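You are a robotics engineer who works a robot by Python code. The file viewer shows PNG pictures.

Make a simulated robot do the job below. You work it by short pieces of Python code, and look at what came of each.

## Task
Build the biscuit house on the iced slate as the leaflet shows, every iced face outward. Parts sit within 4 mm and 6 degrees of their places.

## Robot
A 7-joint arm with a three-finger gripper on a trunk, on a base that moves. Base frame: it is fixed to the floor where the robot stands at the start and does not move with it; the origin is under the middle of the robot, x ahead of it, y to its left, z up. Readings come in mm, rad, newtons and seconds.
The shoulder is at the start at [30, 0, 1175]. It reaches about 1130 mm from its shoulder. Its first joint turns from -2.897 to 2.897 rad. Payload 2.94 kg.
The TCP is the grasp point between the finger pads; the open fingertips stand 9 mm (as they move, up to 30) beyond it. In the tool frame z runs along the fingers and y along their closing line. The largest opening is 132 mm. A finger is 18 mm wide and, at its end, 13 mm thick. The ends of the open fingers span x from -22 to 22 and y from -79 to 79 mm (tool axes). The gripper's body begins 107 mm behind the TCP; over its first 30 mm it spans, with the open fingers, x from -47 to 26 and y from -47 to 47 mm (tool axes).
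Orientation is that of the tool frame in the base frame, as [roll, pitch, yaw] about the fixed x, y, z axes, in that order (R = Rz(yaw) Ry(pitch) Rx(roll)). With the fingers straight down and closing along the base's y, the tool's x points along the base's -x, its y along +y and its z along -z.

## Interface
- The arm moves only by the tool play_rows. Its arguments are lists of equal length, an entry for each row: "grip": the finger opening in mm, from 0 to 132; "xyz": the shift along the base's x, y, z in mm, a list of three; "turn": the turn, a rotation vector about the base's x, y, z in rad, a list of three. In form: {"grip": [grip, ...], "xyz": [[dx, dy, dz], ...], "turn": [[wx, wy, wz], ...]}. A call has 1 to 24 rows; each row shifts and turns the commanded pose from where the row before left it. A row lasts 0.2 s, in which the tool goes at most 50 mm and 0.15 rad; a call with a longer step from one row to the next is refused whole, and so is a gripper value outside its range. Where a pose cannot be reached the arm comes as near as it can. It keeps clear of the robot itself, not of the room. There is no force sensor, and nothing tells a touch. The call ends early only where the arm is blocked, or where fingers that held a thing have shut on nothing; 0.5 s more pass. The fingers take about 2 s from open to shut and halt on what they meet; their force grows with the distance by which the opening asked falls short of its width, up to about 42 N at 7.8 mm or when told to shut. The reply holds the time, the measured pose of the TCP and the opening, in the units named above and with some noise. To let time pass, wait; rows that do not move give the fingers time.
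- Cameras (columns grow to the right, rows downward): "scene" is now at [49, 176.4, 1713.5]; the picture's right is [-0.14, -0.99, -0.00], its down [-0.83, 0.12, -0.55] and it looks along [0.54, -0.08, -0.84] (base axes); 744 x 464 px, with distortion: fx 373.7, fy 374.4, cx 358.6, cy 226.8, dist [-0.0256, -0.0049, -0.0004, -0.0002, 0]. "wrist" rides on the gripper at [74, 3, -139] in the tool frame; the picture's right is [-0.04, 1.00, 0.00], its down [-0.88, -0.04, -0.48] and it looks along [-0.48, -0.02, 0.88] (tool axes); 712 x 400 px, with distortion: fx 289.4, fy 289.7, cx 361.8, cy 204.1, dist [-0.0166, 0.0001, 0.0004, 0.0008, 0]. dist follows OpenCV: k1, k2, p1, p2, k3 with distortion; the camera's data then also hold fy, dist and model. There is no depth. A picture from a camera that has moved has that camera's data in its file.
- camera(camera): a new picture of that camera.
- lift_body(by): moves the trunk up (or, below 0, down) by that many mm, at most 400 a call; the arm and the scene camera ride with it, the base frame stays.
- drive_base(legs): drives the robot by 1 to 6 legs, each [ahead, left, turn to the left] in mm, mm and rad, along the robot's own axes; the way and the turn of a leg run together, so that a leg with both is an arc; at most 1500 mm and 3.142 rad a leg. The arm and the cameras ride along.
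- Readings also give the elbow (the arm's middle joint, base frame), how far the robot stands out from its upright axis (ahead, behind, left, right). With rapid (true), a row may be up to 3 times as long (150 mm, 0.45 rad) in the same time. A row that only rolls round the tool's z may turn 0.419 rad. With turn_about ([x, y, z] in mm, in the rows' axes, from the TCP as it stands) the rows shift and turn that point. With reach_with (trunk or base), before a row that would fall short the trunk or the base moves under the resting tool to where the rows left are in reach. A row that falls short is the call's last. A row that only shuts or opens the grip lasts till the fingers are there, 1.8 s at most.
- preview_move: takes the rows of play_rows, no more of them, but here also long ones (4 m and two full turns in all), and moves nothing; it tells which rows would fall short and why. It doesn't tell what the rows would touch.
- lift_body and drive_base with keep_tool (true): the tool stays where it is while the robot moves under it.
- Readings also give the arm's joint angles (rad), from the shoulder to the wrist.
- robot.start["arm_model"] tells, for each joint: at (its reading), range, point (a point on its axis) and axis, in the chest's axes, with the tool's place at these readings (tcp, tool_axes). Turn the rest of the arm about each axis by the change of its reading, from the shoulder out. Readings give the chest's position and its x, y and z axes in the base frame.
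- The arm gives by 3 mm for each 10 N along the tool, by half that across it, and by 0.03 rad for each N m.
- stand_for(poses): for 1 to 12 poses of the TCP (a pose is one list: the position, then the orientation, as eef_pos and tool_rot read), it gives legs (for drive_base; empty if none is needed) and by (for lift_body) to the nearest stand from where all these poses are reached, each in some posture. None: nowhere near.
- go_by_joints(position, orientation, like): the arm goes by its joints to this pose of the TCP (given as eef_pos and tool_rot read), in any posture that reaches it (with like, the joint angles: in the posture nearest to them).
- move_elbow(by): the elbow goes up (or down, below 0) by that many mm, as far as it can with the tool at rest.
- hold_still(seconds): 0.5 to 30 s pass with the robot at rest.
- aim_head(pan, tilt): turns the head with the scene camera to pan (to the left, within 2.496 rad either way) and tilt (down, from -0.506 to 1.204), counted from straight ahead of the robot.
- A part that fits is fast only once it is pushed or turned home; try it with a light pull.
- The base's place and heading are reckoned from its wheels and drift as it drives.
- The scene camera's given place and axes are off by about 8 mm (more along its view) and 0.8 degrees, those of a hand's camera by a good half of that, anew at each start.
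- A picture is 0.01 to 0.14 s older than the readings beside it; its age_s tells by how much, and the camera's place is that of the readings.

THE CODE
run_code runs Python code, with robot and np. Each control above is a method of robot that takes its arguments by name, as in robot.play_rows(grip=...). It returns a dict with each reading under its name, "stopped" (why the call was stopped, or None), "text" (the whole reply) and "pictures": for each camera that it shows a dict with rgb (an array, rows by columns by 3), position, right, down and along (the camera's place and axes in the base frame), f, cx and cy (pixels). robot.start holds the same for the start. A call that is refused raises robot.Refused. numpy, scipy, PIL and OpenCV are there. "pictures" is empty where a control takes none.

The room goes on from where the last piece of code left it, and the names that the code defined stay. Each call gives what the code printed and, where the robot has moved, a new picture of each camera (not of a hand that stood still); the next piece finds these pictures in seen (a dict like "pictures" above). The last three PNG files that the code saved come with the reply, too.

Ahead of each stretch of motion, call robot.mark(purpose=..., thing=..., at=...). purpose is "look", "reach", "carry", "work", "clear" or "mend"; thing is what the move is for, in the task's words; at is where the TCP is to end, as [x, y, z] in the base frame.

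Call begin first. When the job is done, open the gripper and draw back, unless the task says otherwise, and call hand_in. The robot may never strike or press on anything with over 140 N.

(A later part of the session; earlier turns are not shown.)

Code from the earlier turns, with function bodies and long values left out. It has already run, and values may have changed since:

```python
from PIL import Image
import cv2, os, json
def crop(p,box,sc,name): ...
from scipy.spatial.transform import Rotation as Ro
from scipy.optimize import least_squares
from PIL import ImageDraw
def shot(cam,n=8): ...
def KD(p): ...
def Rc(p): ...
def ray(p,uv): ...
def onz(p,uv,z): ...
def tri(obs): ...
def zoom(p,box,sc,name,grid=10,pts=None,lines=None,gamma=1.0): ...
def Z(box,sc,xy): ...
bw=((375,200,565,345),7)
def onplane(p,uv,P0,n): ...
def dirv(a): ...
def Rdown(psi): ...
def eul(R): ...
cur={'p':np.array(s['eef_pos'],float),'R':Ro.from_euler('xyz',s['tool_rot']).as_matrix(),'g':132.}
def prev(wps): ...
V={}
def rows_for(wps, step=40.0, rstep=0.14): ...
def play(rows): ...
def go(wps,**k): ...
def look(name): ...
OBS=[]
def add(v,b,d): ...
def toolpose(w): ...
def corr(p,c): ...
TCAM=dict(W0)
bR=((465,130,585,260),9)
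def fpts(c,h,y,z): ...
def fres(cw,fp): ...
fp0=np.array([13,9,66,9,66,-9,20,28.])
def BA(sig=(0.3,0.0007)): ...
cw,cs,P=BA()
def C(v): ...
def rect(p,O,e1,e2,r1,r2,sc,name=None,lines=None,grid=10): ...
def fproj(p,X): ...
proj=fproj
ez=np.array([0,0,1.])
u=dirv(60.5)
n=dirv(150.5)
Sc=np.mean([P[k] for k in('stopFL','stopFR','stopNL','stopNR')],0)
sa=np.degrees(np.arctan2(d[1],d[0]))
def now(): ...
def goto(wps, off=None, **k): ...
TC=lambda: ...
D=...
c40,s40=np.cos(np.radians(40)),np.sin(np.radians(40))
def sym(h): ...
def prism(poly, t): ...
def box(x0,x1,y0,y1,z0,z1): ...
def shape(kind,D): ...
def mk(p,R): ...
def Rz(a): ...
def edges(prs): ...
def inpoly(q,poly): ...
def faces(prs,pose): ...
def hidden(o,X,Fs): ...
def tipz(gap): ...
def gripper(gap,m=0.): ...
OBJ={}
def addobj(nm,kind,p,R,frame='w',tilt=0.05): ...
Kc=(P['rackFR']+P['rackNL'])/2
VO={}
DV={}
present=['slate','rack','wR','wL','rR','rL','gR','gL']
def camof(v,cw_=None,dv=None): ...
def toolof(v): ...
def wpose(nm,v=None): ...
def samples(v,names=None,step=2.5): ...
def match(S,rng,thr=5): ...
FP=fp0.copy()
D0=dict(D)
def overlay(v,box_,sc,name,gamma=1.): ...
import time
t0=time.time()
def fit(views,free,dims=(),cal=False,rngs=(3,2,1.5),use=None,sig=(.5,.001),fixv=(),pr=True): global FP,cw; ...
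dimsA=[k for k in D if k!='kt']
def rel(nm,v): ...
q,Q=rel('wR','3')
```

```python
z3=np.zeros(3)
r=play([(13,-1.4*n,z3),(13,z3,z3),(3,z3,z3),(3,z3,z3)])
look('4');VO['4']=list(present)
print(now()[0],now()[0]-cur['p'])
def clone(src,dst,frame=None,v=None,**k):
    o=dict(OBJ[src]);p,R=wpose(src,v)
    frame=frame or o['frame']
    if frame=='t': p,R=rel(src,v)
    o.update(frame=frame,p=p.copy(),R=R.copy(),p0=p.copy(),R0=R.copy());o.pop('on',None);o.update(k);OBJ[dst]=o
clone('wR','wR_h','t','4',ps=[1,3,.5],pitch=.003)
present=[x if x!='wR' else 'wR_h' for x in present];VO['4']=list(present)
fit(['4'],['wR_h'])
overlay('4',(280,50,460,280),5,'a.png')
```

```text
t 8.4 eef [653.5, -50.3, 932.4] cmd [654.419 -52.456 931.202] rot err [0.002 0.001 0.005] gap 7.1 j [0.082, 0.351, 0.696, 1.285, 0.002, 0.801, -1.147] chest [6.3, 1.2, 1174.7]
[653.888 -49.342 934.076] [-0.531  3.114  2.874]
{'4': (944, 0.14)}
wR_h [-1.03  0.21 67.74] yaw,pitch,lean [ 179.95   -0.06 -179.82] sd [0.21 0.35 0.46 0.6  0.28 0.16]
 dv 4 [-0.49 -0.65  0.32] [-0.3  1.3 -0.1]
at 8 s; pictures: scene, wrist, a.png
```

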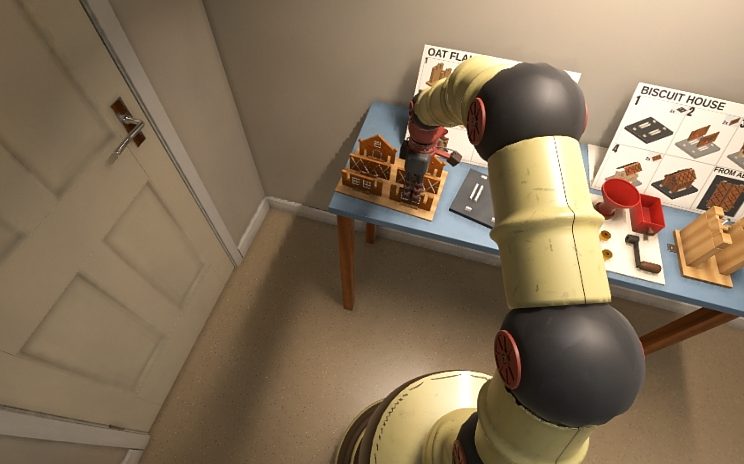

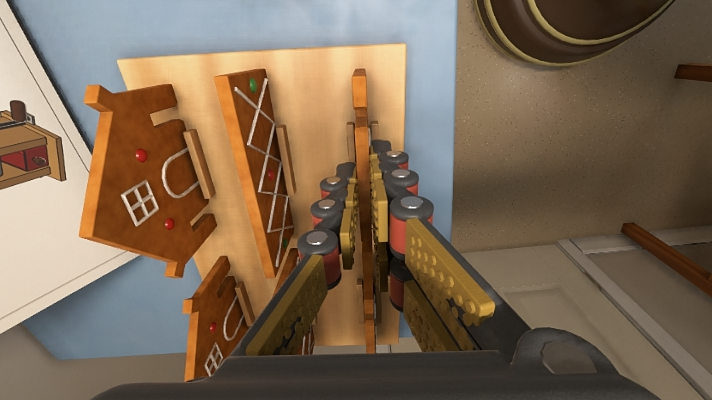

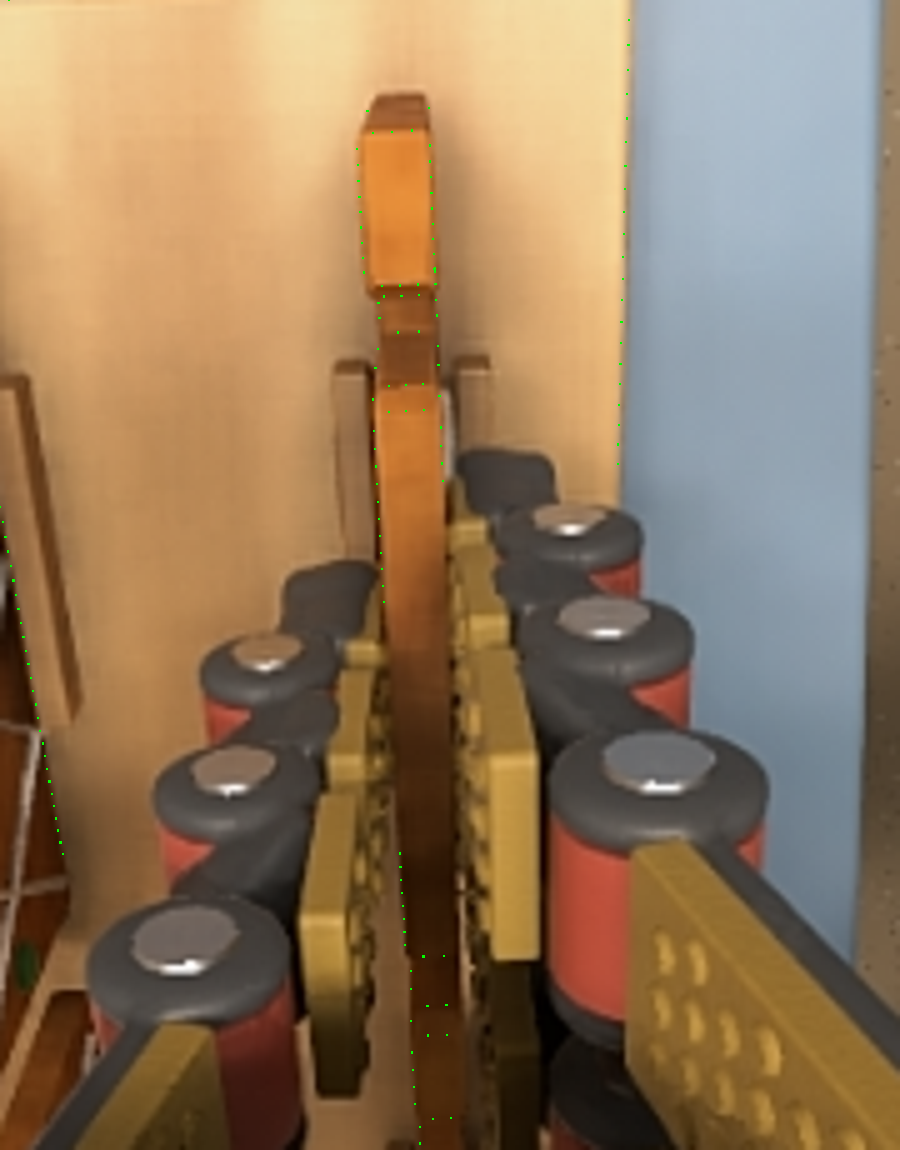

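```python
OFF=[np.array([1.0,0.8,0.6]),np.eye(3)]
def arc(q,Q,ztop,g=None,rv=None,up=18,down=18,off=None,step=38.,rstep=.14,via=None,grange=(.1,.8),rrange=(.12,.88),Rpath=None,updir=ez,dndir=ez,dry=False):
    # a rounded lift-carry-lower path in commanded space
    dp,dR=off or OFF;q=np.array(q,float)-dp;Q=dR.T@Q;p,R,g0=cur['p'],cur['R'],cur['g'];g=g0 if g is None else g
    if rv is None: rv=Ro.from_matrix(Q@R.T).as_rotvec()
    rest=Ro.from_matrix(Q@(Ro.from_rotvec(rv).as_matrix()@R).T).as_rotvec()
    a=p+updir*max(0,ztop-p[2])/updir[2];b=q+dndir*max(0,ztop-q[2])/dndir[2]
    pts=[p,a]+[np.array(x,float) for x in(via or [])]+[b,q];pts=[x for i,x in enumerate(pts) if i==0 or np.linalg.norm(x-pts[i-1])>1e-3]
    path=[pts[0]]
    for i in range(1,len(pts)-1):
        l0=np.linalg.norm(pts[i]-pts[i-1]);l1=np.linalg.norm(pts[i+1]-pts[i])
        r0=min(45,max(0,l0-up) if i==1 else l0/2);r1=min(45,max(0,l1-down) if i==len(pts)-2 else l1/2)
        A=pts[i]+(pts[i-1]-pts[i])*r0/l0;B=pts[i]+(pts[i+1]-pts[i])*r1/l1
        path+=[(1-t)**2*A+2*t*(1-t)*pts[i]+t*t*B for t in np.linspace(0,1,12)]
    path=np.array(path+[pts[-1]]);L=np.r_[0,np.cumsum(np.linalg.norm(np.diff(path,axis=0),axis=1))]
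    ss=np.linspace(0,1,400);pos=lambda s_:np.array([np.interp(s_*L[-1],L,path[:,i]) for i in range(3)]).T
    fr=lambda s_,r:np.clip((s_-r[0])/(r[1]-r[0]),0,1)
    rot=lambda s_:(Ro.from_rotvec(np.outer(fr(s_,rrange),rest))*Ro.from_rotvec(np.outer(fr(s_,rrange),rv))*Ro.from_matrix(R))
    Rs=rot(ss);dth=(Rs[1:]*Rs[:-1].inv()).magnitude();sm=(ss[1:]+ss[:-1])/2*L[-1]
    vel=np.minimum(step,10+.6*np.minimum(sm,L[-1]-sm))
    c=np.r_[0,np.cumsum(np.maximum(np.diff(ss)*L[-1]/vel,dth/rstep))];k=int(np.ceil(c[-1]));sk=np.interp(np.linspace(0,c[-1],k+1),c,ss)
    X=pos(sk);Rk=rot(sk);G=g0+(g-g0)*fr(sk,grange)
    return [(G[i+1],X[i+1]-X[i],(Rk[i+1]*Rk[i].inv()).as_rotvec()) for i in range(k)]
def cloud(prs,st=3.):
    E=edges(prs);return np.concatenate([np.linspace(a,b,max(2,int(np.linalg.norm(b-a)/st)+1)) for a,b in E])
def pdist(X,prs):
    # distance of points (object frame) to prisms; <0 inside
    best=np.full(len(X),1e9)
    for A,e in prs:
        ax=np.argmax(abs(e));o=[i for i in range(3) if i!=ax];lo,hi=sorted([A[0,ax],A[0,ax]+e[ax]])
        dz=np.maximum(lo-X[:,ax],X[:,ax]-hi);a=A[:,o];b=np.roll(a,-1,0);q=X[:,o]
        t=np.clip(((q[:,None]-a)*(b-a)).sum(2)/np.maximum(((b-a)**2).sum(1),1e-9),0,1);d2=np.linalg.norm(q[:,None]-a-t[...,None]*(b-a),axis=2).min(1)*np.where(inpoly(q,a),-1,1)
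        best=np.minimum(best,np.where((dz>0)|(d2>0),np.hypot(np.maximum(dz,0),np.maximum(d2,0)),np.maximum(dz,d2)))
    return best
BODY=[box(-47,26,-47,47,-140,-107),box(-55,50,-55,55,-280,-140),box(40,100,-22,26,-185,-122)]
def clearance(rows,held=None,skip=(),start=None,verbose=False):
    p,R,g=start or (cur['p']+OFF[0],cur['R'],cur['g']);out={}
    for i,(g1,dx,rv) in enumerate(rows):
        for j in range(3):
            p=p+dx/3;R=Ro.from_rotvec(np.array(rv)/3).as_matrix()@R;gg=max(7,g+(g1-g)*(j+1)/3)
            cl={'hand':cloud(gripper(gg)+BODY,5)}
            if held: cl['held']=cloud(shape(OBJ[held]['kind'],D))@OBJ[held]['R'].T+OBJ[held]['p']
            for k,X in cl.items():
                X=X@R.T+p
                for nm in present+['leaf']:
                    if nm==held or nm in skip: continue
                    if nm=='leaf': d=pdist((X-LEAF[0])@LEAF[1],LEAF[2]).min()
                    else: d=pdist((X-OBJ[nm]['p'])@OBJ[nm]['R'],shape(OBJ[nm]['kind'],D)).min()
                    if d<out.get((k,nm),(40,))[0]: out[(k,nm)]=(round(float(d),1),i)
        g=g1
    print(len(rows),'rows; clearances',out)
# leaflet plane
l0=tri([(camof(v),q) for v,k,q in OBS if k=='leaf' and v[0]!='s'])[0]
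l1=tri([(camof('1'),Z((0,0),2,(321,345))),(camof('0'),np.array([356.5,285.]))])
l2=tri([(camof('1'),Z((0,0),2,(443,521))),(camof('0'),Z(*bw,(203,860))),(C('s0'),np.array([503,153.3]))])
print(l0,l1,l2);e1=l1[0]-l0;wd=np.linalg.norm(e1);e1[2]=0;e1/=np.linalg.norm(e1);e2=l2[0]-l0;e2-=e1*(e2@e1);e2/=np.linalg.norm(e2);ln=np.cross(e1,e2)
top=onplane(C('s0'),[(423,45),(579,73)],l0,ln);print(e1,e2,wd,top,(top-l0)@np.c_[e1,e2])
LEAF=(l0,np.c_[e1,e2,ln],[box(0,wd,0,((top-l0)@e2).max(),-20,0)])
def slate_pose(x,y,z,yaw):
    o=OBJ['slate'];return o['p']+o['R']@[x,y,z],o['R']@Rz(yaw)
def tool_for(h,pose):
    R=pose[1]@OBJ[h]['R'].T;return pose[0]-R@OBJ[h]['p'],R
tp,tR=tool_for('wR_h',slate_pose(0,38,20,0));print(tp,tR)
rows=arc(tp,tR,1018);clearance(rows,'wR_h')
```

```text
[871.291 -76.919 864.344] (array([ 696.056, -457.869,  863.565]), [array([-0.9,  0.8]), array([ 0.2, -0.6])]) (array([ 769.229, -358.913,  906.618]), [array([0.2, 0.2]), array([-0. , -0.2]), array([ 0.1, -0.1])])
[-0.418 -0.908  0.   ] [ 0.464 -0.213  0.86 ] 419.3219614999885 [[1008.621 -141.466 1119.671]
 [ 832.352 -523.169 1118.619]] [[  1.251 297.011]
 [421.688 295.788]]
[ 662.274 -244.082  958.201] [[-0.788  0.616 -0.001]
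 [ 0.616  0.788 -0.003]
 [-0.001 -0.003 -1.   ]]
17 rows; clearances {('hand', 'rR'): (36.5, 0), ('held', 'rack'): (2.0, 0), ('held', 'wL'): (24.2, 0), ('held', 'rR'): (25.0, 6), ('held', 'gR'): (27.8, 9), ('held', 'slate'): (11.3, 16)}
at 8 s; pictures: none, as the robot has not moved
```

```python
robot.mark(purpose='carry',thing='first side wall',at=(tp-[0,0,20]).tolist())
r=play(rows)
def see(v):
    look(v);VO[v]=list(present)
    p,R=toolof(v);print('off',p-cur['p'],Ro.from_matrix(R@cur['R'].T).as_rotvec()*1000)
def inslate(nm,v):
    o=OBJ['slate'];p,R=wpose(nm,v);q=o['R'].T@(p-o['p']);e=Ro.from_matrix(o['R'].T@R).as_euler('ZYX',degrees=True);print(nm,'in slate',q.round(2),e.round(2));return q,e
see('5')
overlay('5',(220,10,580,340),4,'b.png')
fit(['5'],['wR_h'],rngs=(4,3,2,1.5));inslate('wR_h','5')
overlay('5',(220,10,580,340),4,'a.png')
```

```text
t 12.7 eef [661.8, -244.9, 959.1] cmd [ 661.274 -244.882  957.601] rot err [-0.004 -0.002  0.001] gap 7.1 j [0.368, 0.463, 0.599, 1.157, -0.01, 0.915, 0.298] chest [7.2, -0.5, 1173.8]
off [1.461 1.264 1.728] [-8.156 -2.47   1.446]
{'5': (1326, 0.33)}
wR_h [-1.01 -0.29 67.24] yaw,pitch,lean [-179.95   -0.04  179.64] sd [0.2  0.36 0.32 0.62 0.27 0.14]
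 dv 5 [-1.41  0.17  0.33] [ 0.8 -1.6  1.1]
wR_h in slate [ 0.94 36.69 21.49] [ 0.08 -0.47 -0.77]
at 13 s; pictures: scene, wrist, b.png, a.png
```

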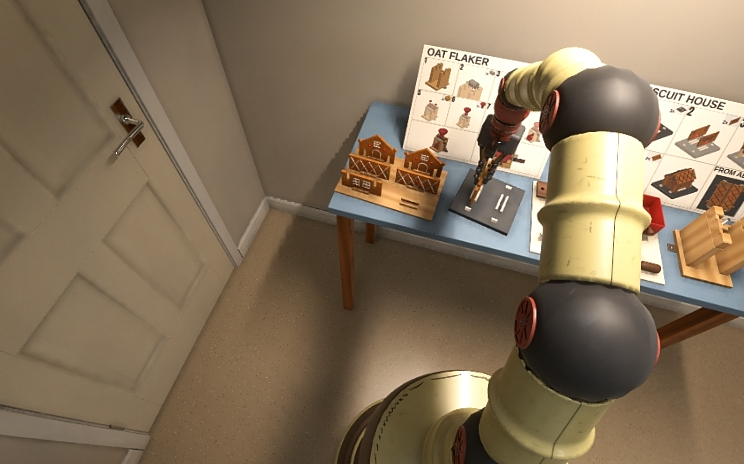

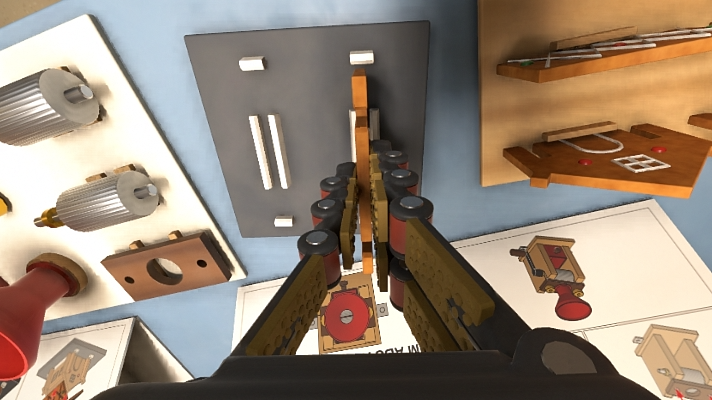

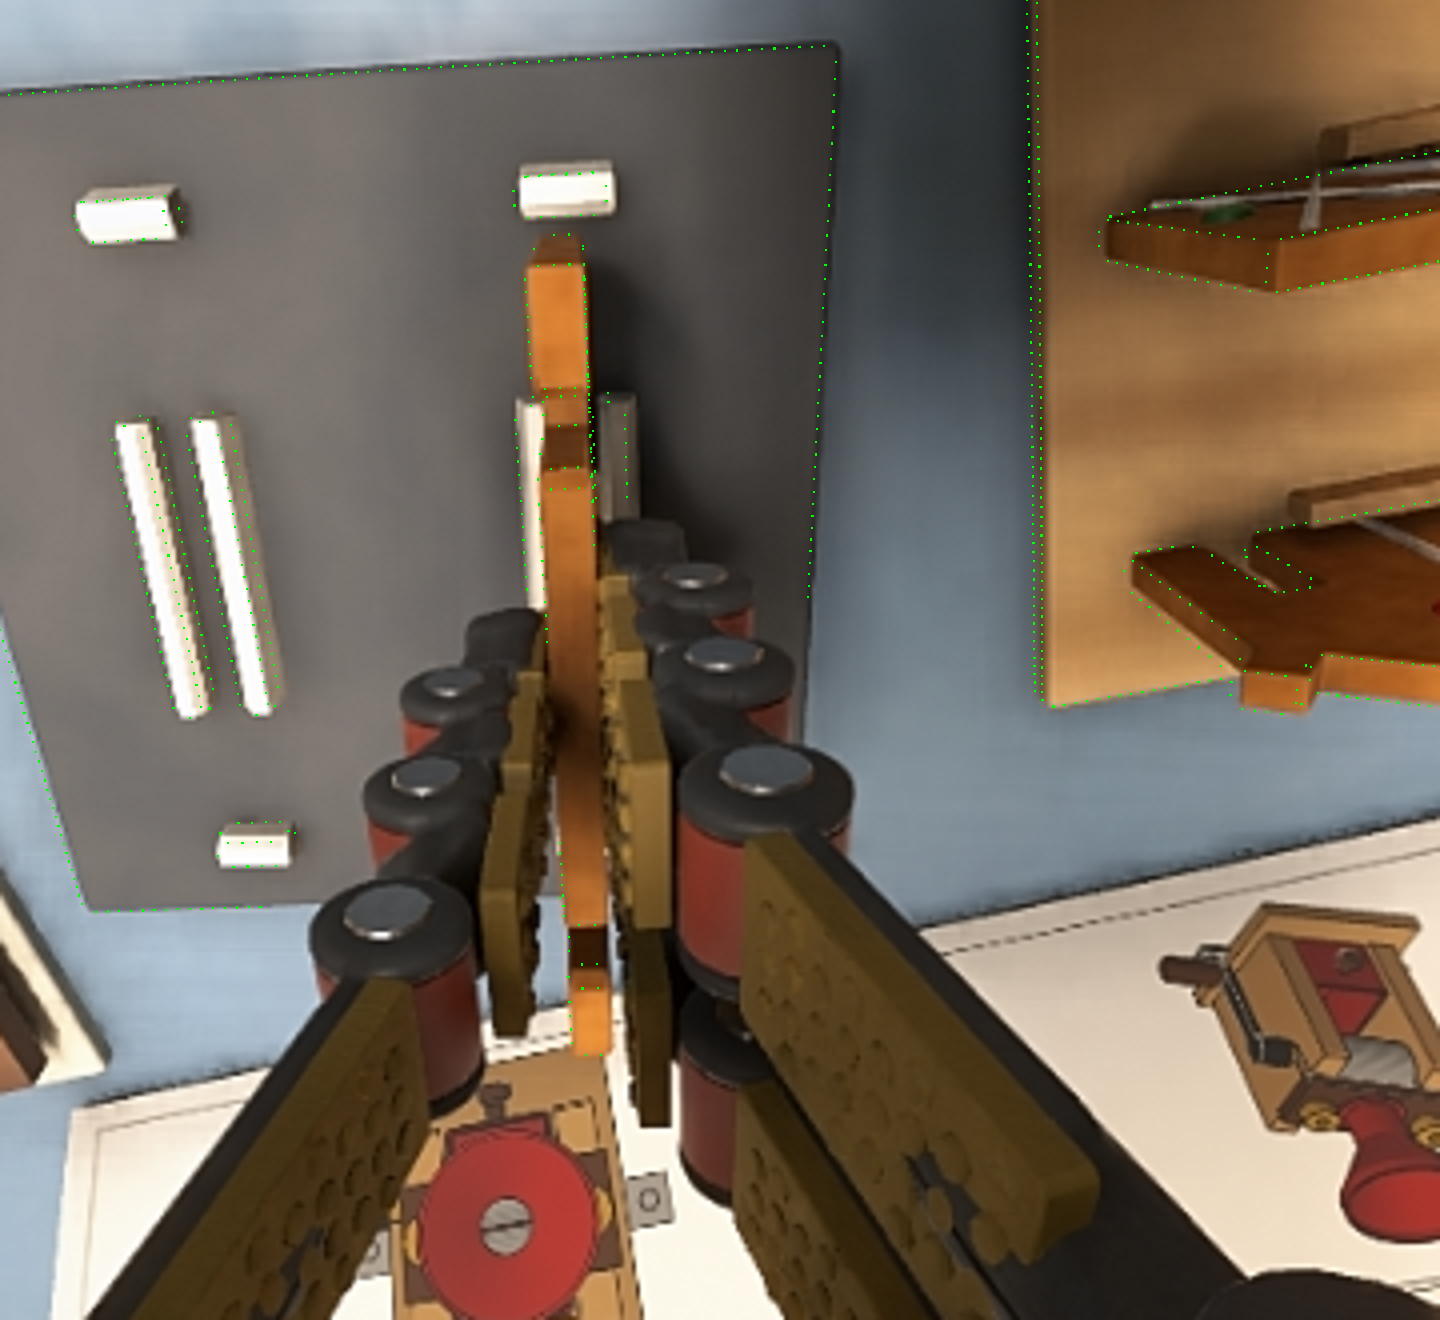

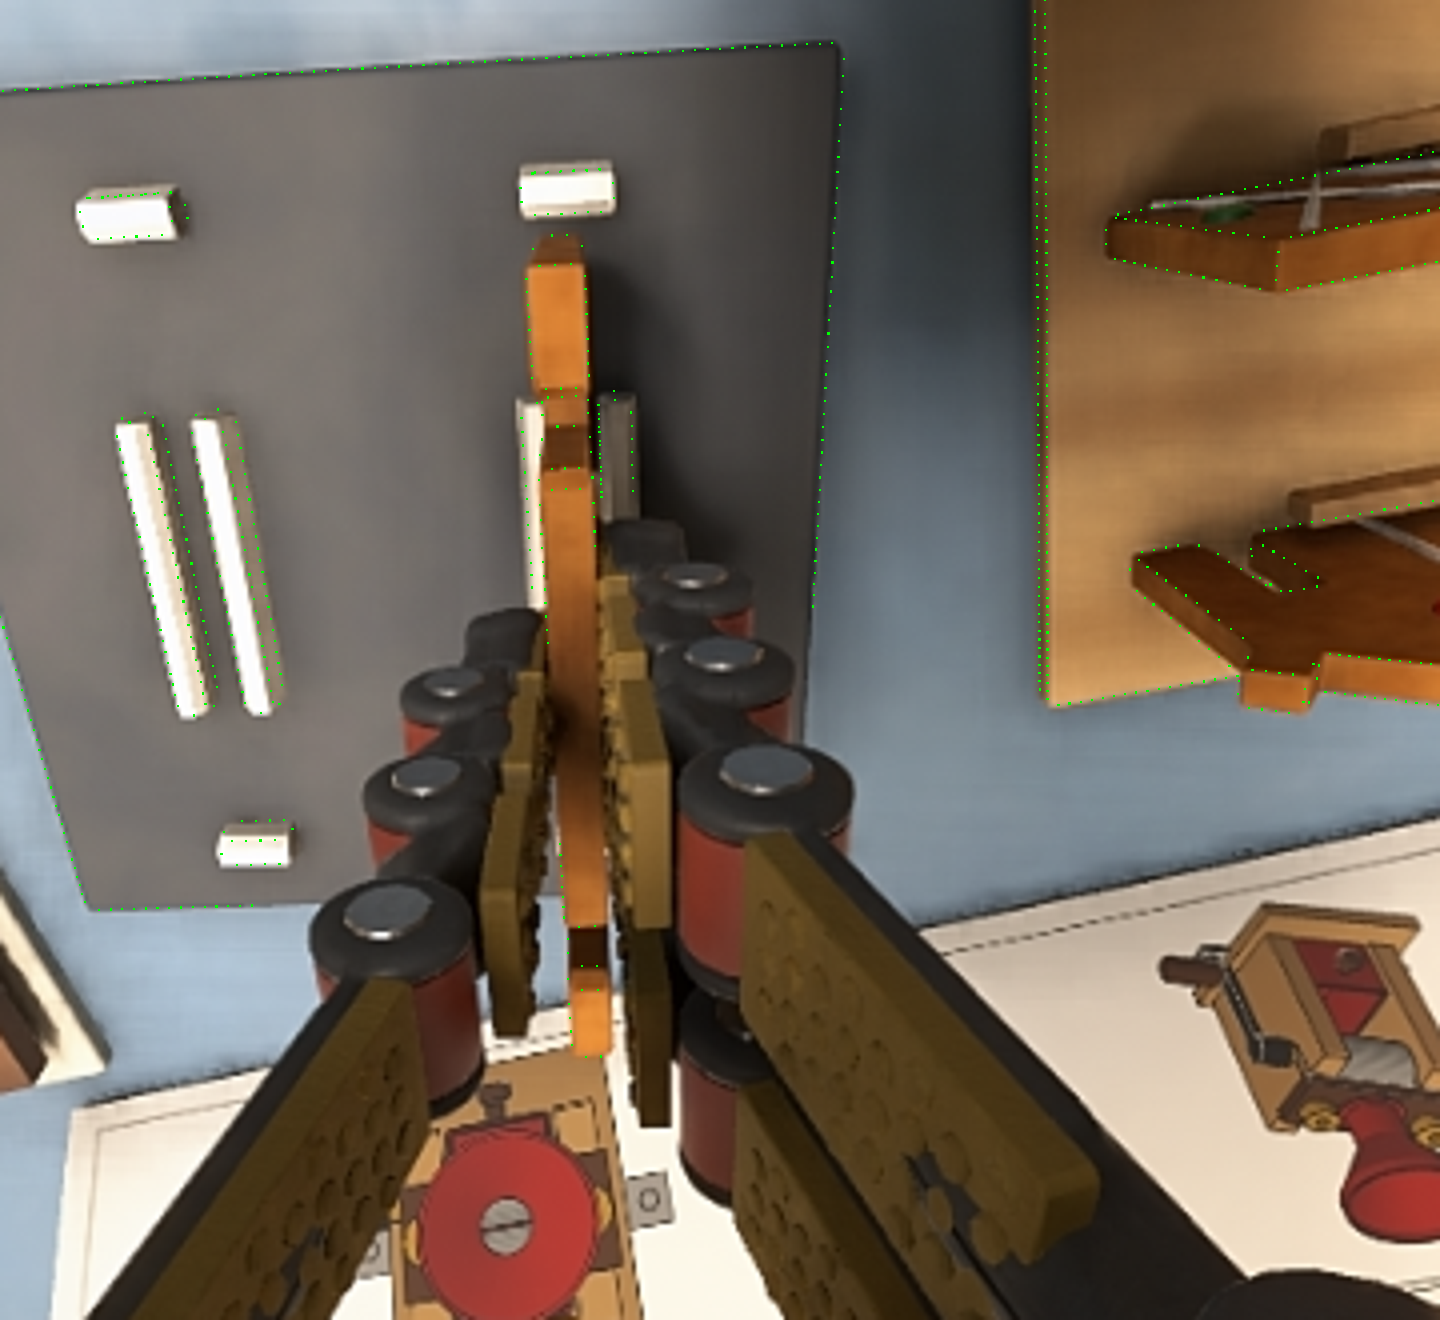

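```python
D0.update(t=7,wl=60,wh=60,ws=40,sw=4.5,sc=6.5,sd=29,sl=85,sb=85,st=12,rh=60)
D.update(t=7.,wl=60.,wh=60.,ws=40.,sw=4.5,sc=6.3,sd=29.)
allo=['slate','rack','wR','wL','rR','rL','gR','gL','wR_h']
fit(list('012345'),allo,dims=[k for k in dimsA if k not in('wl','wh','ws','sw','sd')],cal=True,rngs=(3,2,1.5,1.5),sig=(.6,.0012))
inslate('wR_h','5');overlay('5',(180,10,540,340),4,'a.png')
```

```text
{'0': (221, 0.09), '1': (775, 0.11), '2': (792, 0.16), '3': (944, 0.14), '4': (948, 0.14), '5': (1328, 0.16)}
slate [ 639.48 -273.88  870.13] yaw,pitch,lean [-37.97  -0.     0.  ] sd [0.42 0.36 0.73 0.01 0.01 0.12]
rack [746.49 -18.78 865.58] yaw,pitch,lean [60.66 -0.   -0.  ] sd [0.47 0.46 0.67 0.01 0.01 0.11]
wR [654.83 -49.   865.61] yaw,pitch,lean [60.73  0.    0.14] sd [0.41 0.36 0.68 0.18 0.31 0.18]
wL [724.4   77.05 865.59] yaw,pitch,lean [60.84 -0.    1.36] sd [0.53 0.63 0.69 0.23 0.4  0.29]
rR [712.55 -80.08 865.59] yaw,pitch,lean [60.61  0.   -0.01] sd [0.48 0.53 0.69 0.11 0.18 0.13]
rL [782.67  46.41 865.58] yaw,pitch,lean [59.63  0.    0.03] sd [0.9  0.99 0.69 0.37 0.63 0.56]
gR [ 768.51 -112.88  865.74] yaw,pitch,lean [60.6   0.01 -0.27] sd [0.48 0.37 0.68 0.08 0.14 0.13]
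gL [839.22  12.68 865.63] yaw,pitch,lean [60.56  0.   -0.23] sd [0.71 0.56 0.69 0.15 0.26 0.85]
wR_h [-1.35 -0.05 67.69] yaw,pitch,lean [179.98  -0.12 179.94] sd [0.34 0.27 0.45 0.46 0.24 0.14]
 dv 0 [-0.05  0.27 -0.1 ] [ 0.8 -0.  -0.5]
 dv 1 [0.18 0.68 0.28] [ 0.3  0.1 -1.2]
 dv 2 [0.32 0.6  0.43] [ 0.4 -1.3  1.2]
 dv 3 [ 0.4  -0.25 -0.6 ] [-0.2 -0.2  0.2]
 dv 4 [-0.32 -0.42  0.32] [0.  1.  0.4]
 dv 5 [-0.55 -0.01 -0.13] [-1.1  0.7 -0.4]
{'t': 6.82, 'sc': 6.27, 'gw': 55.98, 'gs': 37.96, 'ga': 97.59, 'gn': 48.69, 'ge': 8.98, 'gf': 9.42, 'gsd': 31.12, 'rl': 62.66, 'rh': 58.96, 'sl': 85.05, 'sb': 84.99, 'st': 11.87, 'ih': 8.03, 'il': 29.79, 'ii': 4.02, 'io': 10.5, 'pi': 60.8, 'po': 68.33, 'pw': 7.96, 'kl': 144.03, 'kw': 94.14}
cw [0.158 3.59  2.729] [-3.61   6.407 -1.595] [ 12.897   8.827  65.938   8.819  67.094 -15.017  20.161  30.546] sd [0.192 0.335 0.516 0.156 0.205 0.163]
wR_h in slate [ 1.3  36.91 21.56] [ 0.02 -0.28 -0.55]
at 13 s; pictures: a.png
```

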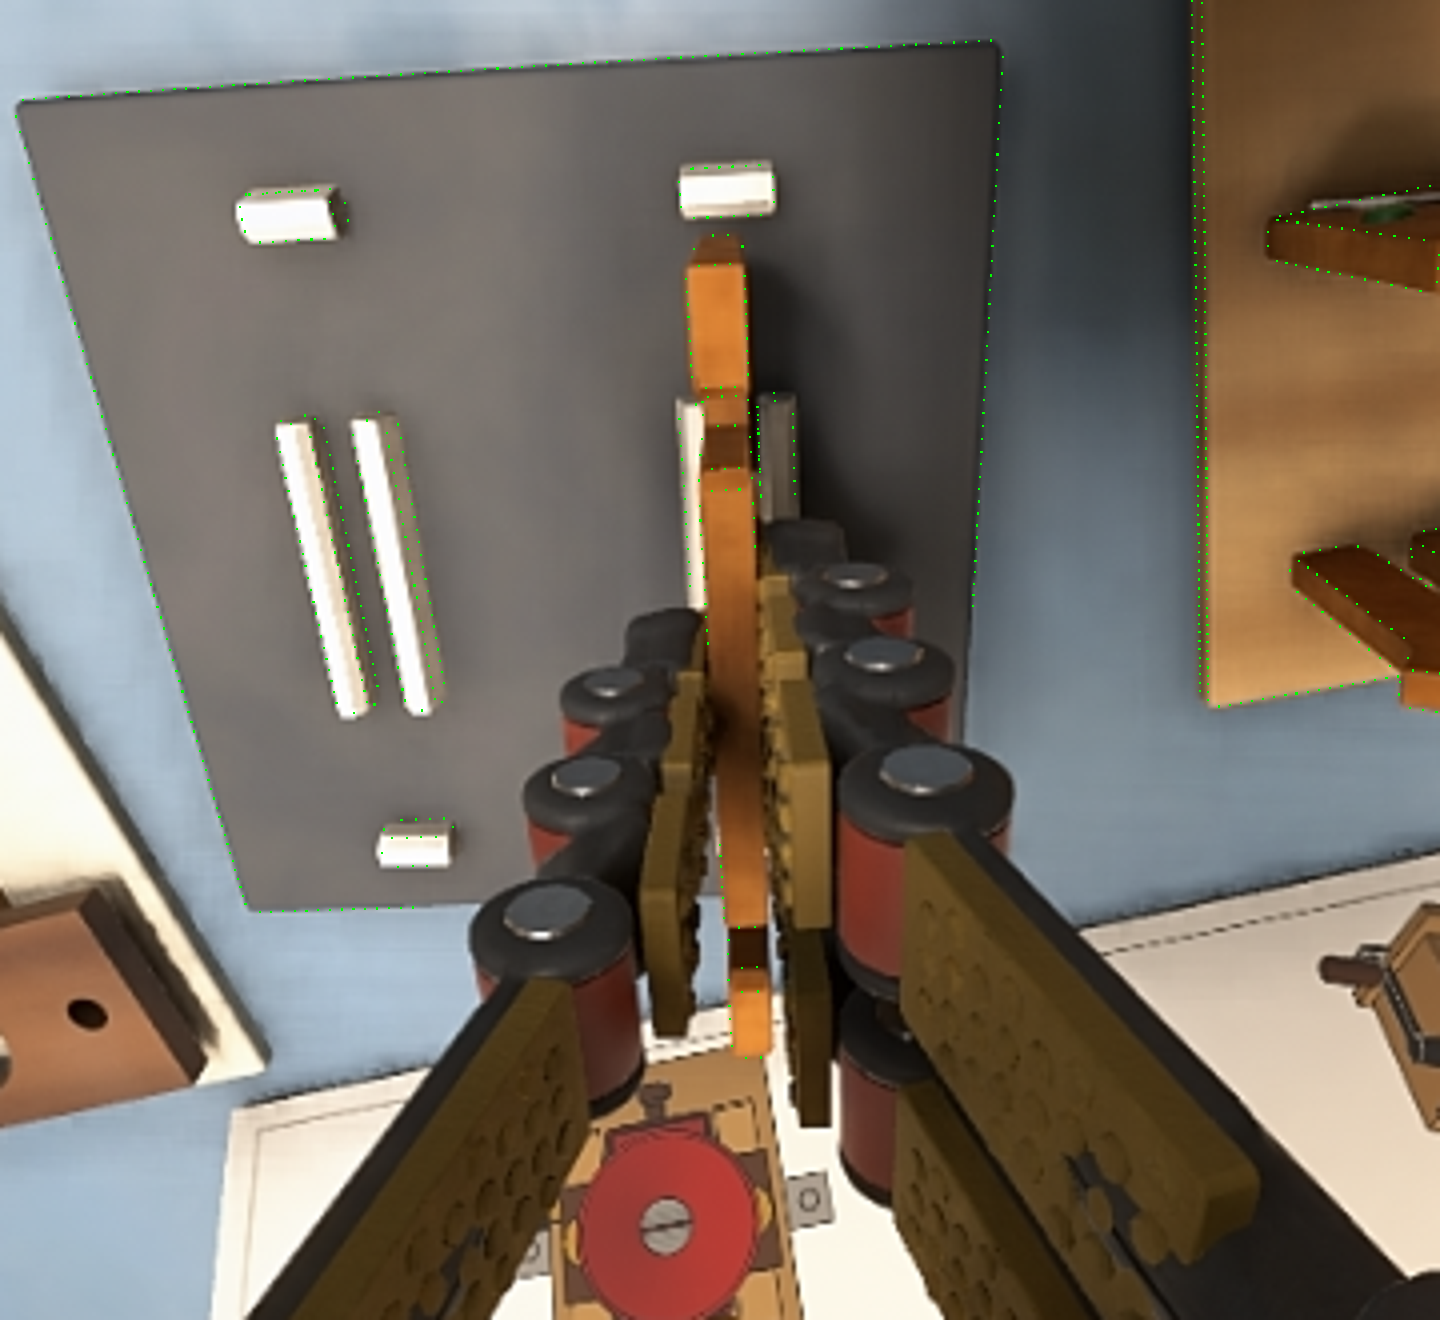

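```python
def step_to(h,v,pose,k=3,rgain=.7,g=None,gain=1.):
    # shift the held part's origin to the pose, turning about that origin
    p,R=toolof(v);q,Q=wpose(h,v);rv=Ro.from_matrix(pose[1]@Q.T).as_rotvec()*rgain
    d=(pose[0]-q)*[gain,gain,1];d=d+q+Ro.from_rotvec(rv).as_matrix()@(p-q)-p;g=cur['g'] if g is None else g
    wl=np.r_[[.6,.4],np.zeros(k-2)] if k>=2 else [1.]
    return [(g,np.r_[d[:2]*wl[i],d[2]/k],rv*wl[i]) for i in range(k)]
OBJ['wR_h'].update(p0=OBJ['wR_h']['p'].copy(),R0=OBJ['wR_h']['R'].copy())
r=play(step_to('wR_h','5',slate_pose(0,38,11,0),k=2))
see('6');fit(['6'],[],sig=(.6,.0012));inslate('wR_h','6');
```

```text
t 13.6 eef [659.8, -241.9, 950.0] cmd [ 660.832 -243.723  947.052] rot err [-0.003 -0.001  0.003] gap 7.1 j [0.37, 0.469, 0.606, 1.159, 0.002, 0.901, 0.291] chest [7.2, -0.4, 1173.8]
off [-0.81   2.113  1.107] [-4.368 -0.596  0.797]
{'6': (1344, 0.17)}
 dv 6 [ 0.63  1.01 -0.61] [0.8 0.6 0.7]
wR_h in slate [-1.47 38.51 11.4 ] [ 0.03  0.03 -0.09]
at 14 s; pictures: scene, wrist
```

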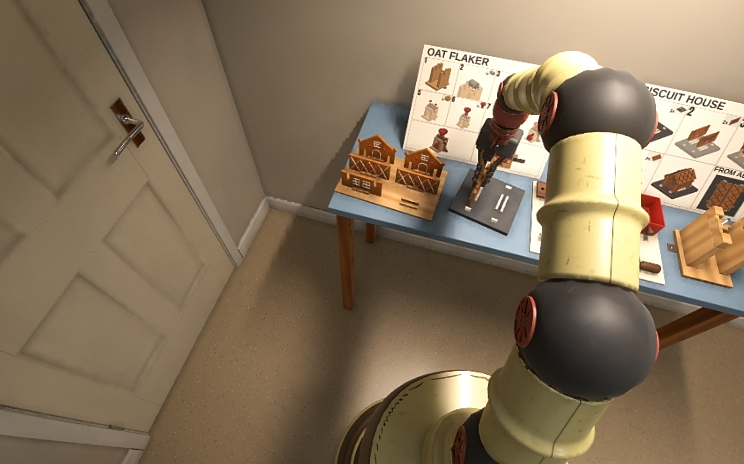

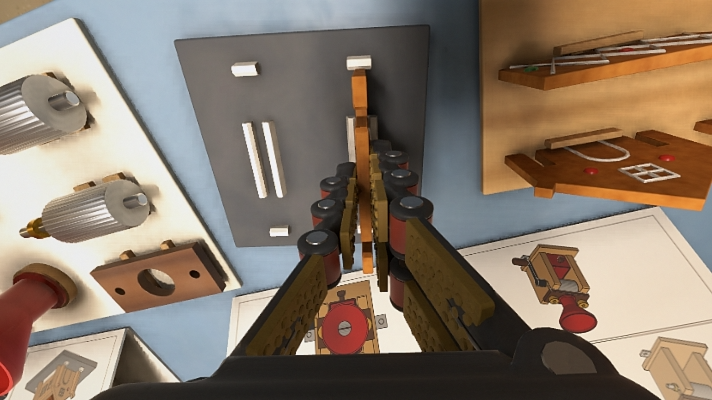

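```python
r=play(step_to('wR_h','6',slate_pose(0,38,0,0),k=4,gain=.85,rgain=0))
see('7');clone('wR_h','wR_h7',ps=[1,1,1],pitch=.02,tilt=.02);VO['7']=[x if x!='wR_h' else 'wR_h7' for x in present]
fit(['7'],['wR_h7'],sig=(.8,.0015));inslate('wR_h7','7');overlay('7',(280,30,460,290),5,'a.png')
```

```text
t 14.7 eef [660.6, -242.4, 939.7] cmd [ 661.553 -244.834  935.652] rot err [-0.004 -0.002  0.003] gap 7.1 j [0.37, 0.489, 0.609, 1.15, 0.0, 0.888, 0.291] chest [4.6, 0.9, 1174.3]
off [0.666 2.605 3.068] [-5.858 -2.195  2.353]
Traceback (most recent call last):
  File "code17", line 7, in clone
    o=dict(OBJ[src]);p,R=wpose(src,v)
                         ~~~~~^^^^^^^
  File "code15", line 25, in wpose
    p,R=toolof(v);return p+R@o['p'],R@o['R']
        ~~~~~~^^^
  File "code15", line 21, in toolof
    c=camof(v);t=TC();R=Rc(c).T@Rc(t);return c['position']-R@t['position'],R
  File "code15", line 19, in camof
    def camof(v,cw_=None,dv=None): return corr(V[v],(cw if cw_ is None else cw_)+(DV.get(v,np.zeros(6)) if dv is None else dv))
                                               ~^^^
KeyError: None
at 15 s; pictures: scene, wrist
```

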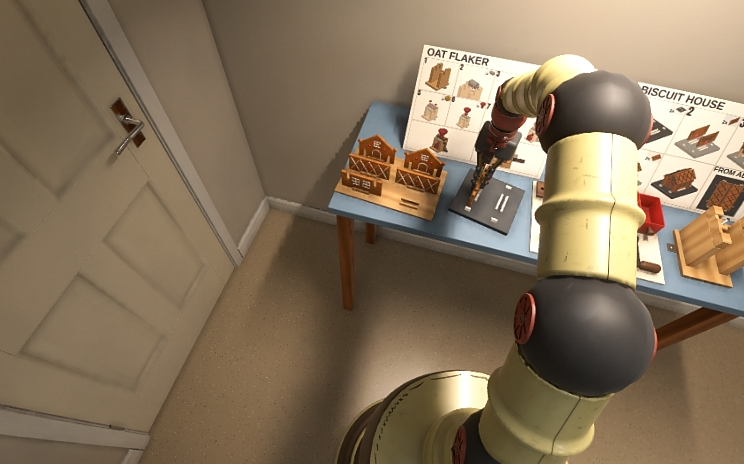

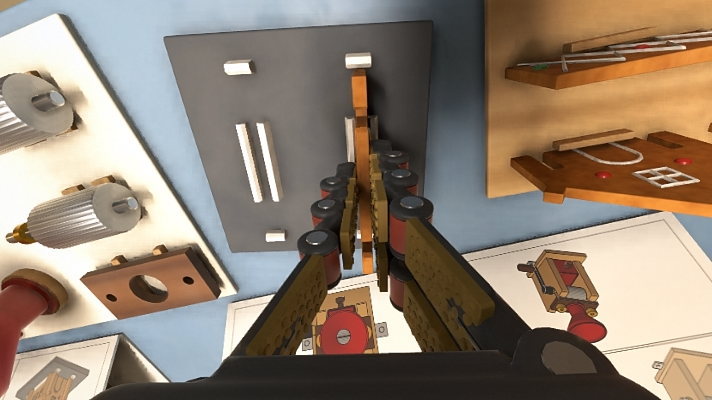

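```python
def check(v,h,pitch=.01,tilt=.02,ps=(1,1,.7)):
    clone(h,h+v,v=v,ps=list(ps),pitch=pitch,tilt=tilt);VO[v]=[x if x!=h else h+v for x in present]
    fit([v],[h+v],sig=(.8,.0015));return inslate(h+v,v)
check('7','wR_h');overlay('7',(280,30,460,290),5,'a.png')
```

```text
{'7': (1347, 0.18)}
wR_h7 [-1.27 -0.32 67.56] yaw,pitch,lean [-179.98   -0.18  179.66] sd [0.39 0.32 0.39 0.56 0.55 0.15]
 dv 7 [ 0.06  0.37 -0.33] [-0.2  1.2 -0.7]
wR_h7 in slate [ 0.06 38.48  1.49] [-0.01  0.02 -0.37]
at 15 s; pictures: a.png
```

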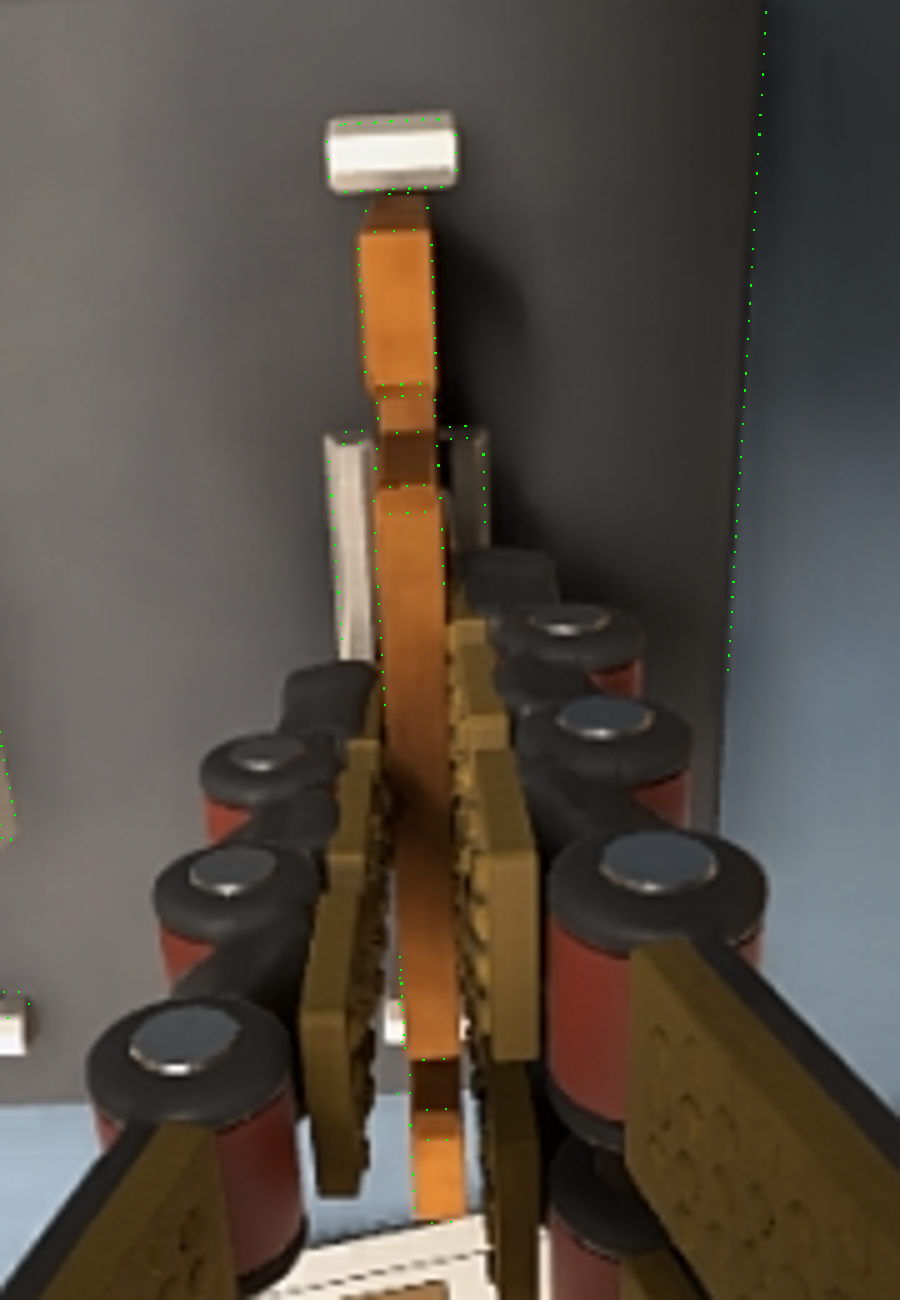

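```python
r=play([(3,np.array([0,0,-2.])-.3*OBJ['slate']['R'][:,1],z3)])
see('8');check('8','wR_h')
```

```text
t 15.1 eef [660.7, -242.4, 939.6] cmd [ 661.369 -245.07   933.652] rot err [-0.004 -0.002  0.003] gap 7.1 j [0.37, 0.492, 0.607, 1.147, 0.0, 0.89, 0.291] chest [5.0, -1.2, 1174.1]
off [0.968 2.903 5.088] [-6.182 -2.278  2.471]
{'8': (1352, 0.17)}
wR_h8 [-1.27 -0.31 67.56] yaw,pitch,lean [-179.98   -0.18  179.66] sd [0.39 0.32 0.39 0.56 0.55 0.15]
 dv 8 [-0.02  0.38 -0.3 ] [-0.3  1.3 -0.7]
wR_h8 in slate [ 0.13 38.49  1.47] [-0.01  0.01 -0.38]
at 15 s; pictures: scene, wrist
```

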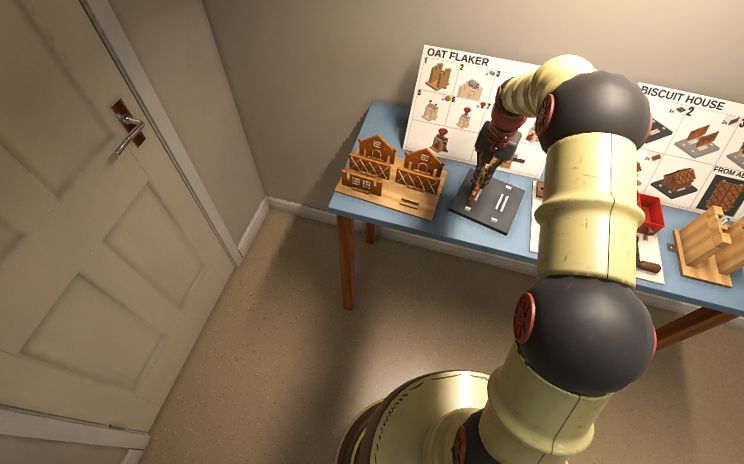

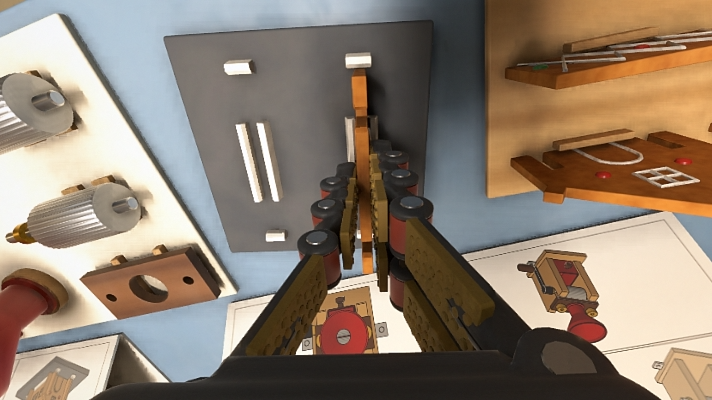

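```python
robot.mark(purpose='clear',thing='first side wall',at=(cur['p']+[0,0,3]).tolist())
r=play([(3,np.array([0,0,2.]),z3),(28,z3,z3)])
present.remove('wR_h');addobj('W1','w',*slate_pose(0,38,0,0));present.append('W1');OBJ['W1']['on']='slate'
see('9');fit(['9'],['W1']);inslate('W1','9')
OFF[0]=np.array([0.7,1.8,1.4])
tp=np.r_[OBJ['wR']['p'][:2]+144*dirv(60.66)[:2],933];print(tp)
rows=arc(tp,Rdown(60.7),990,up=30,down=30,rrange=(.14,.82));clearance(rows)
```

```text
t 16.2 eef [662.1, -244.2, 936.2] cmd [ 661.369 -245.07   935.652] rot err [-0.003 -0.001  0.003] gap 28.3 j [0.372, 0.49, 0.609, 1.15, 0.002, 0.885, 0.29] chest [7.0, -0.6, 1174.4]
off [0.037 1.179 0.69 ] [-5.296 -3.065  1.63 ]
{'9': (1441, 0.18)}
W1 [ 663.56 -243.87  870.24] yaw,pitch,lean [-38.01  -0.     0.05] sd [0.22 0.27 0.15 0.44 0.35 0.12]
 dv 9 [ 0.86  0.39 -0.03] [-0.8  0.8 -0.4]
W1 in slate [ 0.52 38.48  0.11] [-0.04 -0.    0.05]
[725.389  76.528 933.   ]
16 rows; clearances {('hand', 'slate'): (33.5, 0), ('hand', 'W1'): (10.2, 0), ('hand', 'rR'): (37.0, 10), ('hand', 'gR'): (37.7, 6), ('hand', 'rL'): (26.1, 15), ('hand', 'wL'): (10.3, 15), ('hand', 'rack'): (37.5, 15)}
at 16 s; pictures: scene, wrist
```

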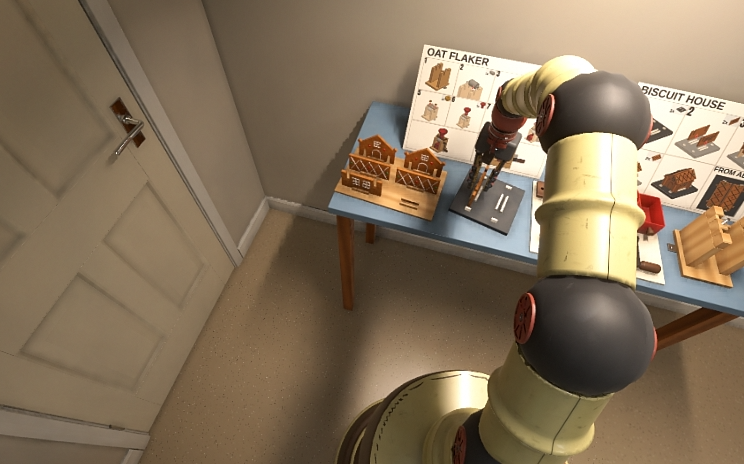

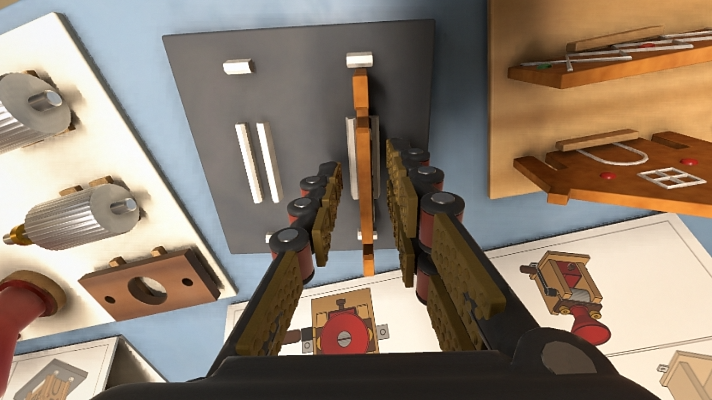

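```python
robot.mark(purpose='reach',thing='second side wall',at=tp.tolist())
rows=arc(tp,Rdown(60.7),998,up=36,down=40,rrange=(.14,.8))
r=play(rows)
OBJ['wL'].update(p=np.r_[tp[:2],865.6],R=Rz(60.7),p0=np.r_[tp[:2],865.6],R0=Rz(60.7),tilt=.01)
see('10');fit(['10'],['wL','rL','gL'],rngs=(5,3,2,1.5),sig=(1,.002))
q,Q=rel('wL','10');print(q,Q,q+Q@[0,0,45]);overlay('10',(250,0,690,350),3,'a.png')
```

```text
t 19.9 eef [723.9, 80.1, 930.3] cmd [724.689  74.728 931.6  ] rot err [-0.001  0.001  0.001] gap 28.3 j [-0.115, 0.55, 0.593, 1.077, -0.003, 0.92, 2.199] chest [8.0, 1.0, 1173.7]
off [ 0.215  6.797 -0.367] [-4.189  1.8   -0.954]
{'10': (810, 0.18)}
wL [725.49  75.65 865.59] yaw,pitch,lean [60.55  0.    0.01] sd [0.33 0.34 0.14 0.26 0.46 0.15]
rL [782.04  43.43 865.57] yaw,pitch,lean [60.54  0.    0.17] sd [0.23 0.29 0.15 0.13 0.22 0.21]
gL [838.69  11.9  865.62] yaw,pitch,lean [60.6   0.   -0.07] sd [0.2  0.3  0.13 0.12 0.18 0.14]
 dv 10 [0.65 0.53 0.44] [ 1.1  1.2 -1.9]
[-3.617  2.951 65.615] [[ 1.    -0.001 -0.006]
 [-0.001 -1.     0.   ]
 [-0.006 -0.    -1.   ]] [-3.869  2.969 20.616]
at 20 s; pictures: scene, wrist, a.png
```

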